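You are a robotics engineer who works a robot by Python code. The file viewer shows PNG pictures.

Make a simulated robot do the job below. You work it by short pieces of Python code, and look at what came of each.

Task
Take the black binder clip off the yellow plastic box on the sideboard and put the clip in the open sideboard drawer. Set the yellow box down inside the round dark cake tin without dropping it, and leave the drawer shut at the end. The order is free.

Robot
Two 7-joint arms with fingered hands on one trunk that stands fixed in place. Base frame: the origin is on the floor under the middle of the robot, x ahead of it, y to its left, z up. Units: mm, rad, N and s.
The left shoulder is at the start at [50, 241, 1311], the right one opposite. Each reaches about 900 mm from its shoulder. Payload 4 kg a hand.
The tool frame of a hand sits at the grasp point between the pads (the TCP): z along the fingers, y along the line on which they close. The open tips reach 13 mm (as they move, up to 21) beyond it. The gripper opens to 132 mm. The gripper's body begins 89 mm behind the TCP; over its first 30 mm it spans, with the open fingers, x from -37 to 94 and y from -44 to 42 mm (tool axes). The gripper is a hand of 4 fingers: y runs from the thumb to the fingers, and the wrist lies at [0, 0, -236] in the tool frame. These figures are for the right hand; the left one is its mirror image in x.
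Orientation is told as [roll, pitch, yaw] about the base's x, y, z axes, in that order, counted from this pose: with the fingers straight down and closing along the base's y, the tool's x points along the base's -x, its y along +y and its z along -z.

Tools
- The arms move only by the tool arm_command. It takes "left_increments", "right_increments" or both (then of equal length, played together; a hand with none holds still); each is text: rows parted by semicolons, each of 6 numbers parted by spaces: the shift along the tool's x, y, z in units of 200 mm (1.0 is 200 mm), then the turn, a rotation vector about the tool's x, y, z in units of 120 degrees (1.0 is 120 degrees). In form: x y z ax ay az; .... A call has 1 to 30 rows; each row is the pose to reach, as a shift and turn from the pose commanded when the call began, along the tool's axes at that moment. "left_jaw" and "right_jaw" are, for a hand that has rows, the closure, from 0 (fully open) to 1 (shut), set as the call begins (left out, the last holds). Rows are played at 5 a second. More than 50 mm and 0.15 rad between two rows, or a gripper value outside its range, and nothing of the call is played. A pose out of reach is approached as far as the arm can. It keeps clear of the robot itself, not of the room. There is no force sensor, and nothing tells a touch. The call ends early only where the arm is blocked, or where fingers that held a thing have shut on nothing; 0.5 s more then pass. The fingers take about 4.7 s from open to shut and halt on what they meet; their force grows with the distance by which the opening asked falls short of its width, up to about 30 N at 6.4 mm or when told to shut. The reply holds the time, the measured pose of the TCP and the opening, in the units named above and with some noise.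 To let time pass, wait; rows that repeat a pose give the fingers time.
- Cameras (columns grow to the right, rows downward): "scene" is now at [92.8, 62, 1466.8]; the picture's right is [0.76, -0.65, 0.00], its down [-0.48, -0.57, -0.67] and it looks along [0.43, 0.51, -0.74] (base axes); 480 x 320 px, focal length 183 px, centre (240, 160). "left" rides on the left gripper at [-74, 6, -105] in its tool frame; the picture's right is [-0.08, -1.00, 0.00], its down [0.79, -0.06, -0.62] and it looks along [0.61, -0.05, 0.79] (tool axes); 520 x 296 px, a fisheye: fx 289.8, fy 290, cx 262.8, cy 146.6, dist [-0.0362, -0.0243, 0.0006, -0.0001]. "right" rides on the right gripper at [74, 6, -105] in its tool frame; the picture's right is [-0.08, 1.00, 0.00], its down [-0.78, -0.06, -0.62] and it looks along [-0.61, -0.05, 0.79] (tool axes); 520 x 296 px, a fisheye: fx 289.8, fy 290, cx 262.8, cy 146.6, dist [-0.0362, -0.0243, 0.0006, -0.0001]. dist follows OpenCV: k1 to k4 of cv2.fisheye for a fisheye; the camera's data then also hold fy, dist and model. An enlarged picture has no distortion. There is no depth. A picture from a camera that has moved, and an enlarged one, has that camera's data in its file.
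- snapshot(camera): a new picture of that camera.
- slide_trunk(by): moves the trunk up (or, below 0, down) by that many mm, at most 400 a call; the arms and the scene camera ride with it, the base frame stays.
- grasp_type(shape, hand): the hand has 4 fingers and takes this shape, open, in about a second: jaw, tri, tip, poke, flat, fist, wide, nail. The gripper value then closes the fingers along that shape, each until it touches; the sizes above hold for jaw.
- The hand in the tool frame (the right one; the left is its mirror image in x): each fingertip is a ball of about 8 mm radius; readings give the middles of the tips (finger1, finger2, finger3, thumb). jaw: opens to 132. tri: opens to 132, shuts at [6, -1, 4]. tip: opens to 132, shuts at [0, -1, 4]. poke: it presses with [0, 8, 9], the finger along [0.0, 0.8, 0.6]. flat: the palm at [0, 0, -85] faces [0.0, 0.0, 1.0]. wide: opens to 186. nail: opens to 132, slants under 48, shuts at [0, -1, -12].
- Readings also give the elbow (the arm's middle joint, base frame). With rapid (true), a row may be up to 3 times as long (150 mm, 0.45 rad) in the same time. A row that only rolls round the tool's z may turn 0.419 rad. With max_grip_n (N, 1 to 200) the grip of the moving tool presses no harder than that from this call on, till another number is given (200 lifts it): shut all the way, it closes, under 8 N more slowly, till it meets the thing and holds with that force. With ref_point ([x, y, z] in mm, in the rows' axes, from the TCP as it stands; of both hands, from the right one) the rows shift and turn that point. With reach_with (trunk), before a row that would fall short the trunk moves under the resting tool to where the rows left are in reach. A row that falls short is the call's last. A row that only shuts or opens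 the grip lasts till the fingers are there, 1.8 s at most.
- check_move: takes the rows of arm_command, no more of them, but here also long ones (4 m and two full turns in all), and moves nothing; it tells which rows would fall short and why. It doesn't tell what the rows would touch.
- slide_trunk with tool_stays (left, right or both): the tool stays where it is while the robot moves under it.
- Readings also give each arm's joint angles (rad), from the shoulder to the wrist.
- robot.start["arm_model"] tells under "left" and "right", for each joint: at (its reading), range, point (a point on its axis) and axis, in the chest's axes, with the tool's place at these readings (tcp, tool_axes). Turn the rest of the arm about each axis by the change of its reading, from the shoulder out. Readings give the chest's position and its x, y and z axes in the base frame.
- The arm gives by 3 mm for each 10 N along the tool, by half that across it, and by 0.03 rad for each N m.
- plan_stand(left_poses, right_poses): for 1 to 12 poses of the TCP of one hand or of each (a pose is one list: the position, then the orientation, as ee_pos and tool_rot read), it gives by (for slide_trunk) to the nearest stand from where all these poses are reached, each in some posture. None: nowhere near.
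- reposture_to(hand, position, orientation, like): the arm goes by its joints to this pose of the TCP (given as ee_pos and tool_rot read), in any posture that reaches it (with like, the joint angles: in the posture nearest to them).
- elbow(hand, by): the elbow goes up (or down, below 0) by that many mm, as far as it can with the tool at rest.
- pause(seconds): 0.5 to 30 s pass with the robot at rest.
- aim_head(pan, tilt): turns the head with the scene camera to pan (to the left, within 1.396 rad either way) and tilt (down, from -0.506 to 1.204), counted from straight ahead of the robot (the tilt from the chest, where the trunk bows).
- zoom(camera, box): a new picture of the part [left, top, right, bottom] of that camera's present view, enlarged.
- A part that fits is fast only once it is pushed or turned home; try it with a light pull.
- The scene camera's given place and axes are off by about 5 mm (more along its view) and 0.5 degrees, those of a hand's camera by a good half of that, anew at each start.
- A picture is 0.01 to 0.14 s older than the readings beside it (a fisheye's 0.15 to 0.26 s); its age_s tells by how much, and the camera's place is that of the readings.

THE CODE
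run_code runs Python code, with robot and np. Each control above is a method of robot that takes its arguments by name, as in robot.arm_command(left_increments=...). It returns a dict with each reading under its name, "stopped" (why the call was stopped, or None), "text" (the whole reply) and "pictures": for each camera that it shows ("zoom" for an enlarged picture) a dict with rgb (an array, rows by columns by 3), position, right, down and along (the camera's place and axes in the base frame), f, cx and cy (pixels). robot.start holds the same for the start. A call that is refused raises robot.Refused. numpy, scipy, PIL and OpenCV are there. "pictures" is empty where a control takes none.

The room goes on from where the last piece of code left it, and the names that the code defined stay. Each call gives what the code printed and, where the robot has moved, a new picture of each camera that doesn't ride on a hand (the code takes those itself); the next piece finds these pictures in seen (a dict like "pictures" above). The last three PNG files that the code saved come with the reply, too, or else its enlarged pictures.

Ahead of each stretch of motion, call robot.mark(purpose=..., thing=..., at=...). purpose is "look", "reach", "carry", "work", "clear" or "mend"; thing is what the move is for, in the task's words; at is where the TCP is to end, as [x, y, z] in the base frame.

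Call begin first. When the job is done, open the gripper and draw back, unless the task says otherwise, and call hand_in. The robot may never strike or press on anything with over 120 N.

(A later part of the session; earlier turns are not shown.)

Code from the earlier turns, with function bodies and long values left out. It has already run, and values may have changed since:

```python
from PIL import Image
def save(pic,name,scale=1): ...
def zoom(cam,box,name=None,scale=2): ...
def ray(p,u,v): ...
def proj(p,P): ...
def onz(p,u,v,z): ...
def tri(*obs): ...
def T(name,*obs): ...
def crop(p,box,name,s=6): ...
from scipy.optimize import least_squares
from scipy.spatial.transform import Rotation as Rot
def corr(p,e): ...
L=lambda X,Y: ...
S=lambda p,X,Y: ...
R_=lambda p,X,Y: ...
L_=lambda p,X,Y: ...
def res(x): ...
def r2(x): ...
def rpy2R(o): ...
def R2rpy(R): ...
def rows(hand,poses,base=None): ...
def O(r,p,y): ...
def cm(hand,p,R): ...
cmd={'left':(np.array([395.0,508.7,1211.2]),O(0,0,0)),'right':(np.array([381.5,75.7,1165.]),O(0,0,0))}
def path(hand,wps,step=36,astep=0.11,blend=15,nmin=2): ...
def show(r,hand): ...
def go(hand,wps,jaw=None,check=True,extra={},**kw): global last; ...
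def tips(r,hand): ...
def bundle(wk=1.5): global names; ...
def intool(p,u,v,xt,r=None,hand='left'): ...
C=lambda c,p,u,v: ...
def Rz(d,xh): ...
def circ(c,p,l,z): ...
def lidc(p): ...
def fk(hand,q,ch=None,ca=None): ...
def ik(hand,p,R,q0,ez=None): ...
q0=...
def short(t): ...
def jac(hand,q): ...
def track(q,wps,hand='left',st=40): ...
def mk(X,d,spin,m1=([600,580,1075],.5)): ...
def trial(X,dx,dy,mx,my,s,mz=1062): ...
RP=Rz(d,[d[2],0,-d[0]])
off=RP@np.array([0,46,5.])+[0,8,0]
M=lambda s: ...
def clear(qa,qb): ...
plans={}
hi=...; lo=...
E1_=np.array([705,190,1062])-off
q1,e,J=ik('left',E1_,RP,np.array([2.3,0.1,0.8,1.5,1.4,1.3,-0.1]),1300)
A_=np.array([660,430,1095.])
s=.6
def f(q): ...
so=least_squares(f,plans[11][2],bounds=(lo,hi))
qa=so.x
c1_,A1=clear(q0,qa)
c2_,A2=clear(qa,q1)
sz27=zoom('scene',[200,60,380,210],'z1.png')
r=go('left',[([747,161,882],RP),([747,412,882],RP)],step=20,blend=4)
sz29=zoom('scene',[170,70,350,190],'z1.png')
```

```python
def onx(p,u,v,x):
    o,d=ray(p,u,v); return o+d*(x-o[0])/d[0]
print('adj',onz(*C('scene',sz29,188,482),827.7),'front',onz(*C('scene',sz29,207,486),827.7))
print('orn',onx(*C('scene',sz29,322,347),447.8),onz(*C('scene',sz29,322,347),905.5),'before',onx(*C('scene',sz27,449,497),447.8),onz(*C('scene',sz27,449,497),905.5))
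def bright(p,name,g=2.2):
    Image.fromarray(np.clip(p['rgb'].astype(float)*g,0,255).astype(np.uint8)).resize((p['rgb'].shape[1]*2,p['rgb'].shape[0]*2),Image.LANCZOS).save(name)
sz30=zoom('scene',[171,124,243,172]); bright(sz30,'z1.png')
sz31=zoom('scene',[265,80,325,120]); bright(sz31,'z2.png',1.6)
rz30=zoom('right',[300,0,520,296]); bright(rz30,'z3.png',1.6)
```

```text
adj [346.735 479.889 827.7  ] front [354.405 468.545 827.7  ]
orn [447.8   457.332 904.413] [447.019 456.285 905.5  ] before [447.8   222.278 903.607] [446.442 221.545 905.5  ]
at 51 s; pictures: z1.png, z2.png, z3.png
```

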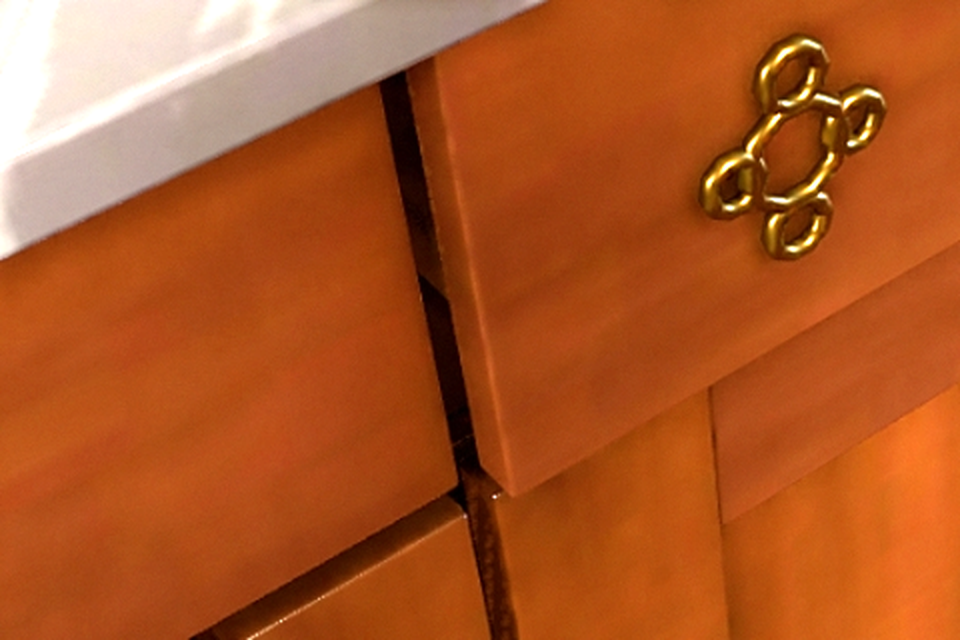

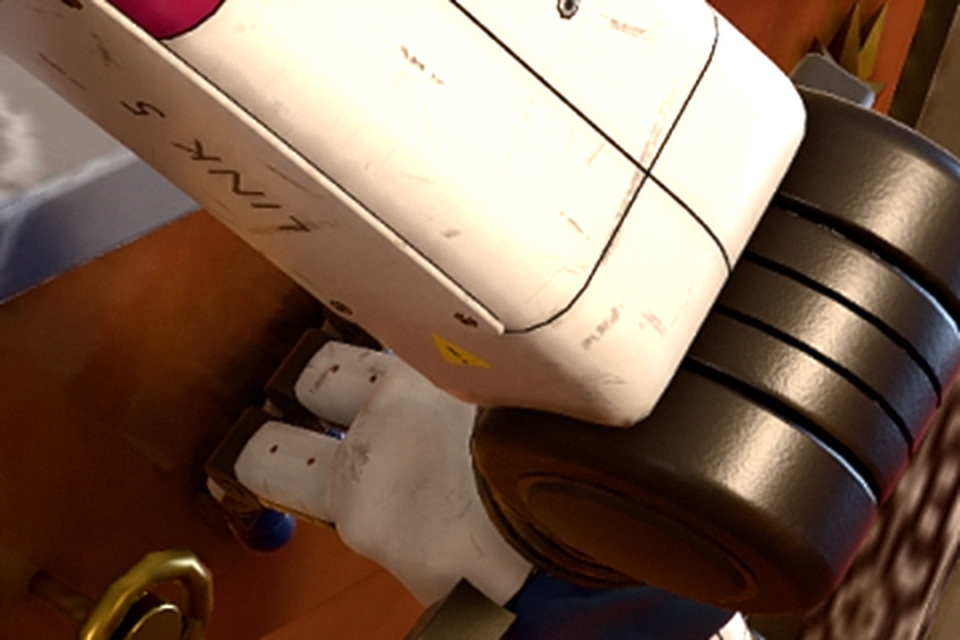

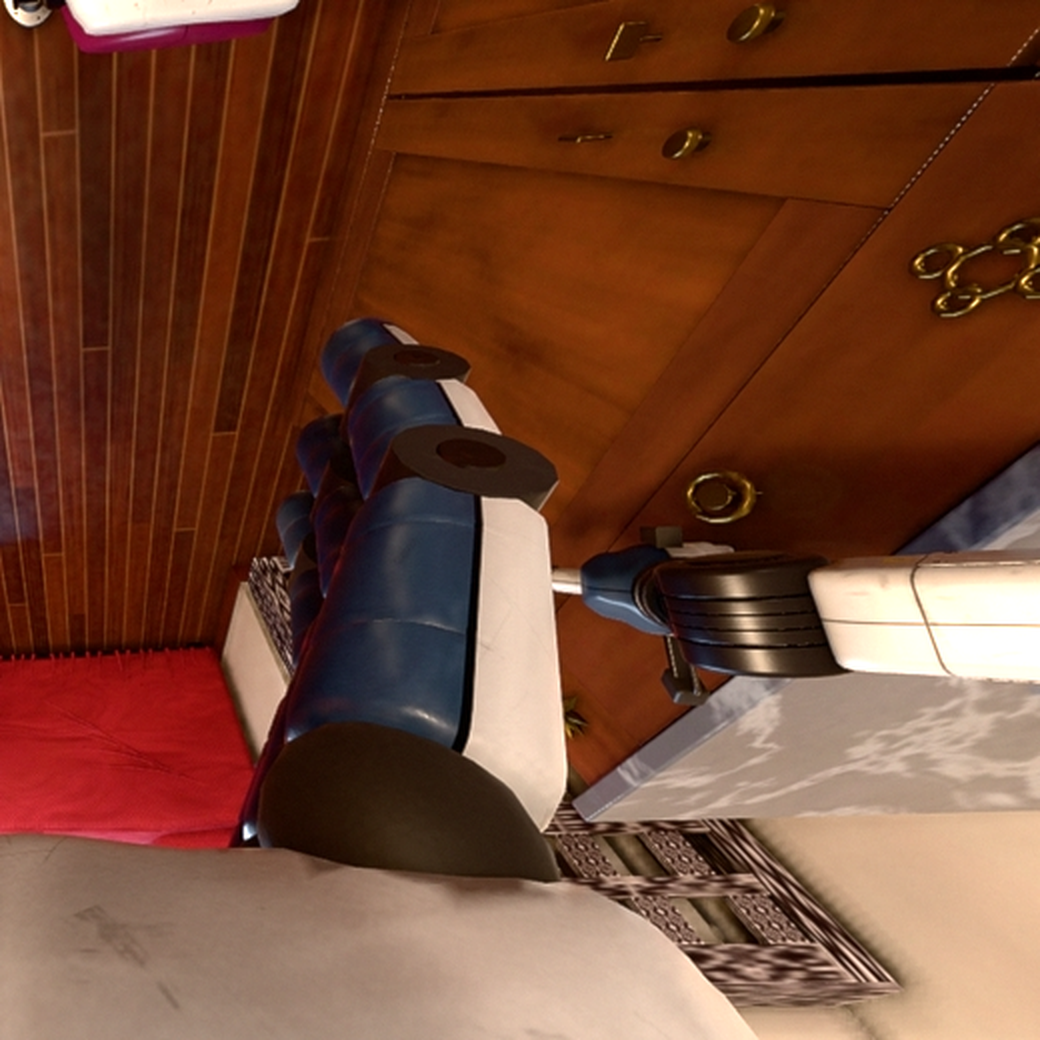

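```python
print(onz(*C('scene',sz27,335,627),827.7),onz(*C('scene',sz30,513,496),827.7),onz(*C('scene',sz30,459,486),827.7))
r=go('left',[([747,427,882],RP)],step=6)
sz32=zoom('scene',[171,124,243,172]); bright(sz32,'z1.png')
```

```text
[357.51  229.311 827.7  ] [356.031 466.677 827.7  ] [347.041 479.147 827.7  ]
5 rows; cmd [747. 427. 882.] [ 0.523 -0.687 -0.   ]
stopped: None
time: 52.0
left_ee_pos: [747.1, 422.4, 881.3]
left_tool_rot: [0.532, -0.69, -0.005]
left_finger_gap: 76.7
left_shape: jaw
left_fingertips: [[-22.8, 45.6, 5.4], [-0.4, 45.8, 4.4], [23.4, 46.7, 5.1], [0.1, -47.7, 3.9]]
left_joint angles: [2.025, 0.583, 0.656, 1.403, 0.967, 0.962, -0.169]
left_elbow: [382.1, 415.8, 1222.4]
left joints allow a turn about the tool's z of: [3.142, -4.014]
chest position: [70.5, 0.1, 1159.7]
at 52 s; pictures: scene, z1.png
```

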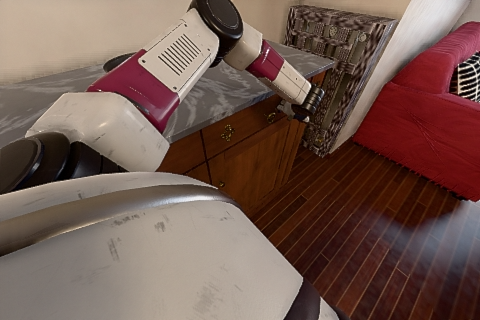

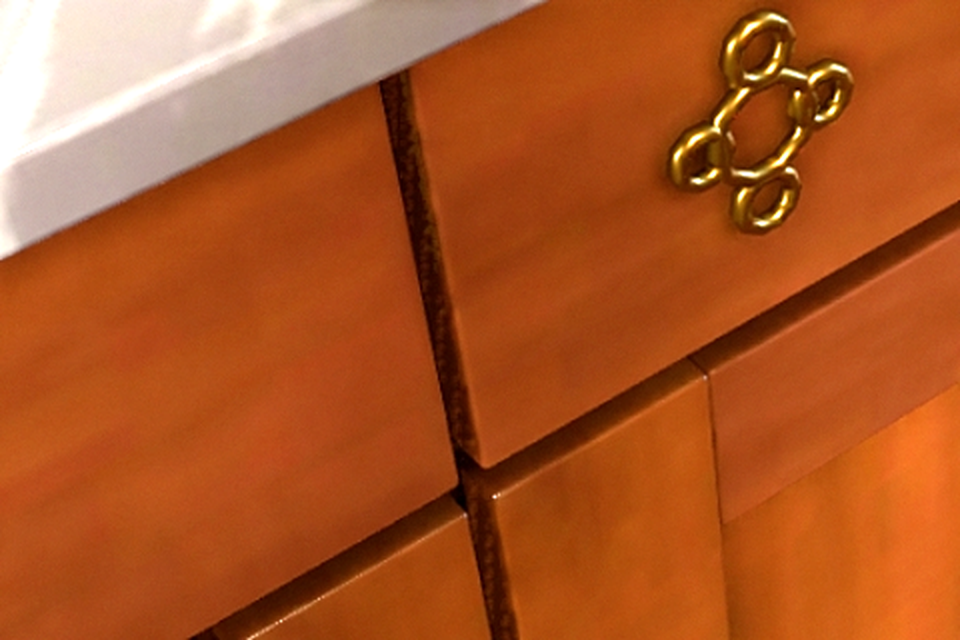

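```python
r=go('left',[([747,429.3,882],RP)],nmin=2)
sz33=zoom('scene',[171,124,243,172])
if r['left_ee_pos'][1]<424.2:
    robot.mark(purpose='clear',thing='sideboard drawer',at=[715,280,930])
    r=go('left',[([745,385,884],RP),([715,280,930],RP)],jaw=0.0,step=26,blend=14)
    sz34=zoom('scene',[171,124,243,172]); bright(sz34,'z1.png')
    sz35=zoom('scene',[90,20,345,190],'z2.png')
    lz35=zoom('left',[0,0,400,296],'z3.png')
else: bright(sz33,'z1.png')
```

```text
2 rows; cmd [747.  429.3 882. ] [ 0.523 -0.687 -0.   ]
stopped: None
time: 52.9
left_ee_pos: [747.0, 422.6, 882.8]
left_tool_rot: [0.533, -0.689, -0.004]
left_finger_gap: 75.2
left_shape: jaw
left_fingertips: [[-23.2, 45.5, 4.6], [0.4, 45.1, 5.0], [22.8, 45.3, 5.1], [0.1, -47.7, 3.9]]
left_joint angles: [2.026, 0.585, 0.656, 1.405, 0.967, 0.963, -0.169]
left_elbow: [382.1, 415.8, 1222.4]
left joints allow a turn about the tool's z of: [3.142, -4.014]
chest position: [69.3, -1.0, 1160.3]
8 rows; cmd [715. 280. 930.] [ 0.523 -0.687 -0.   ]
stopped: None
time: 55.0
left_ee_pos: [715.8, 280.4, 928.5]
left_tool_rot: [0.527, -0.689, -0.004]
left_finger_gap: 131.5
left_shape: jaw
left_fingertips: [[-23.4, 75.1, 5.1], [0.1, 74.7, 4.6], [22.9, 74.0, 4.6], [-0.8, -76.1, 3.8]]
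left_joint angles: [2.119, 0.389, 0.749, 1.588, 1.091, 1.215, -0.021]
left_elbow: [398.0, 351.3, 1258.3]
left joints allow a turn about the tool's z of: [3.142, -4.014]
chest position: [71.0, 0.8, 1160.5]
at 55 s; pictures: scene, z1.png, z2.png, z3.png
```

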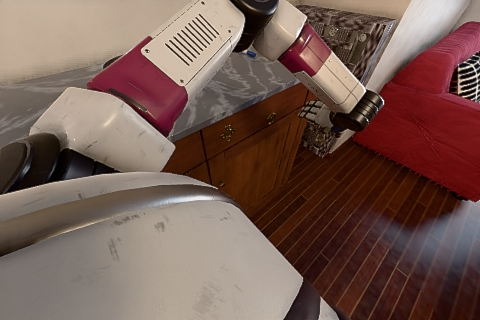

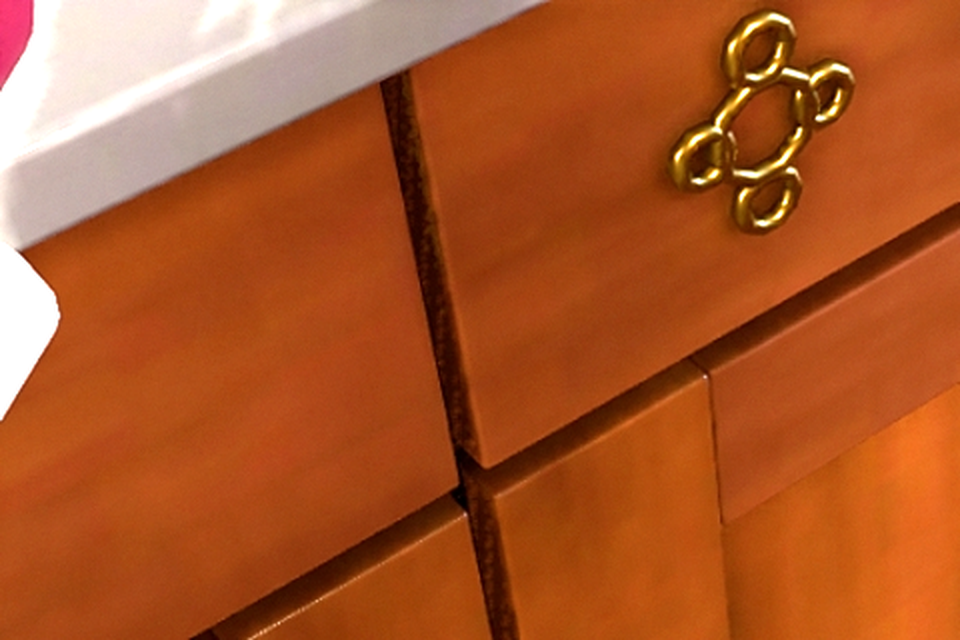

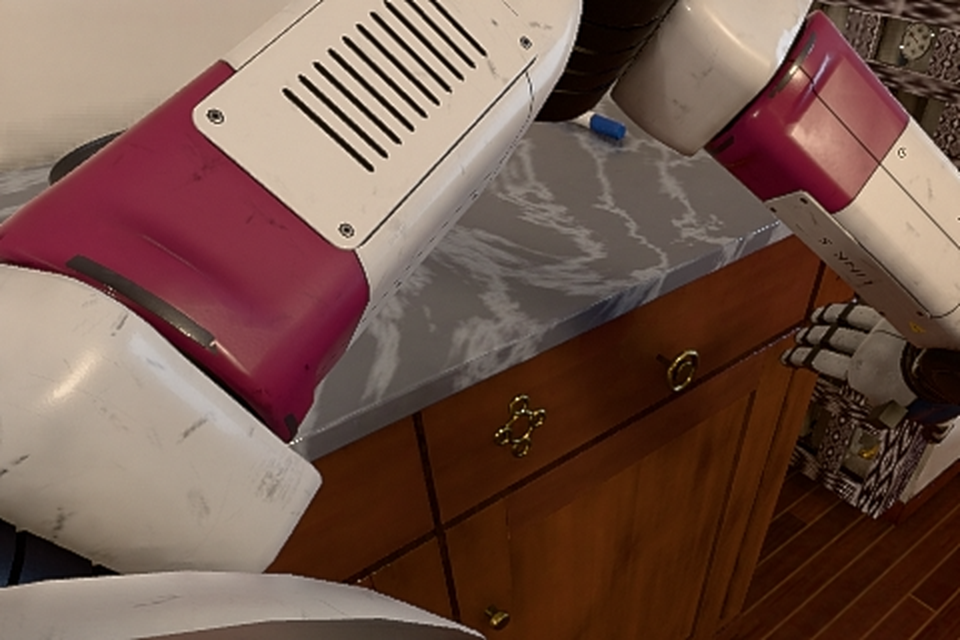

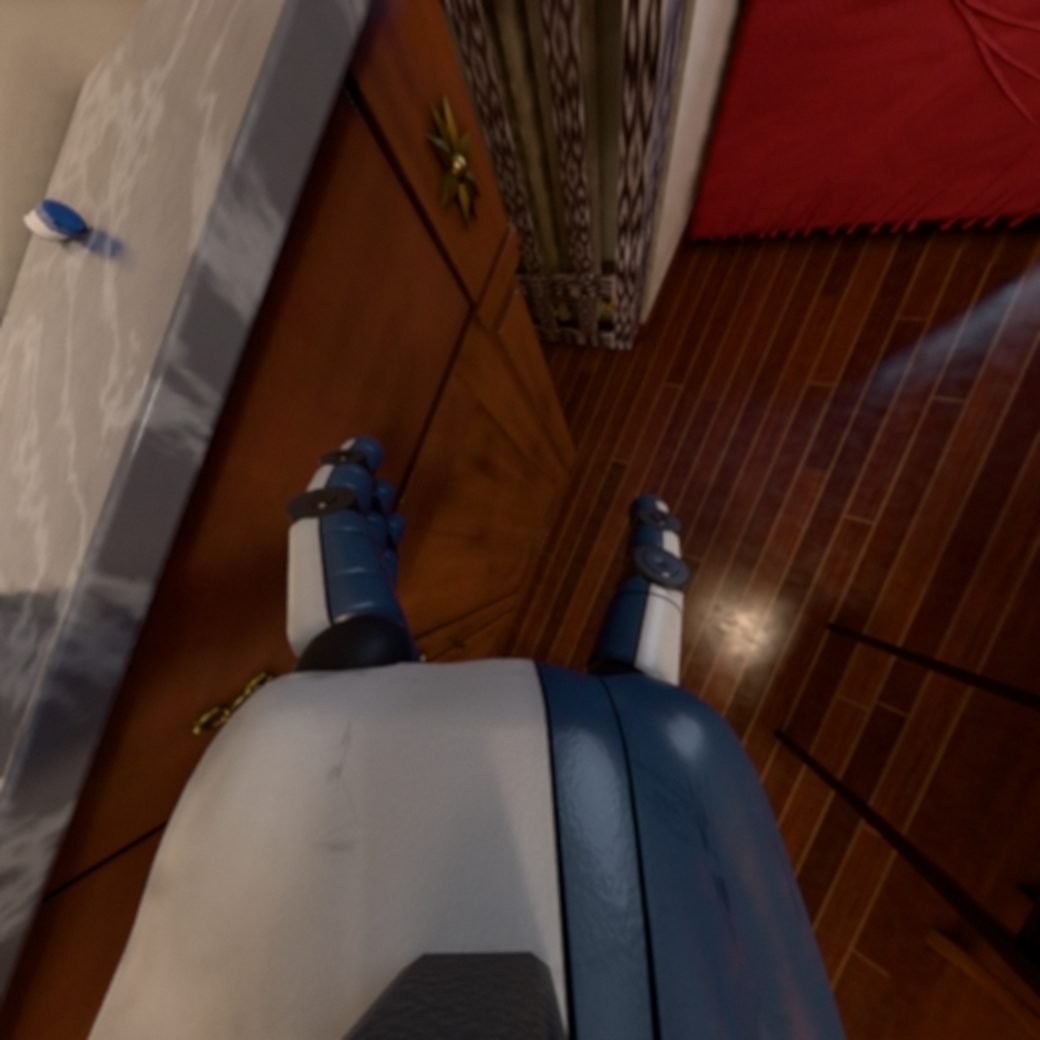

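Request:
hand_in()

```text
Handed in.
```

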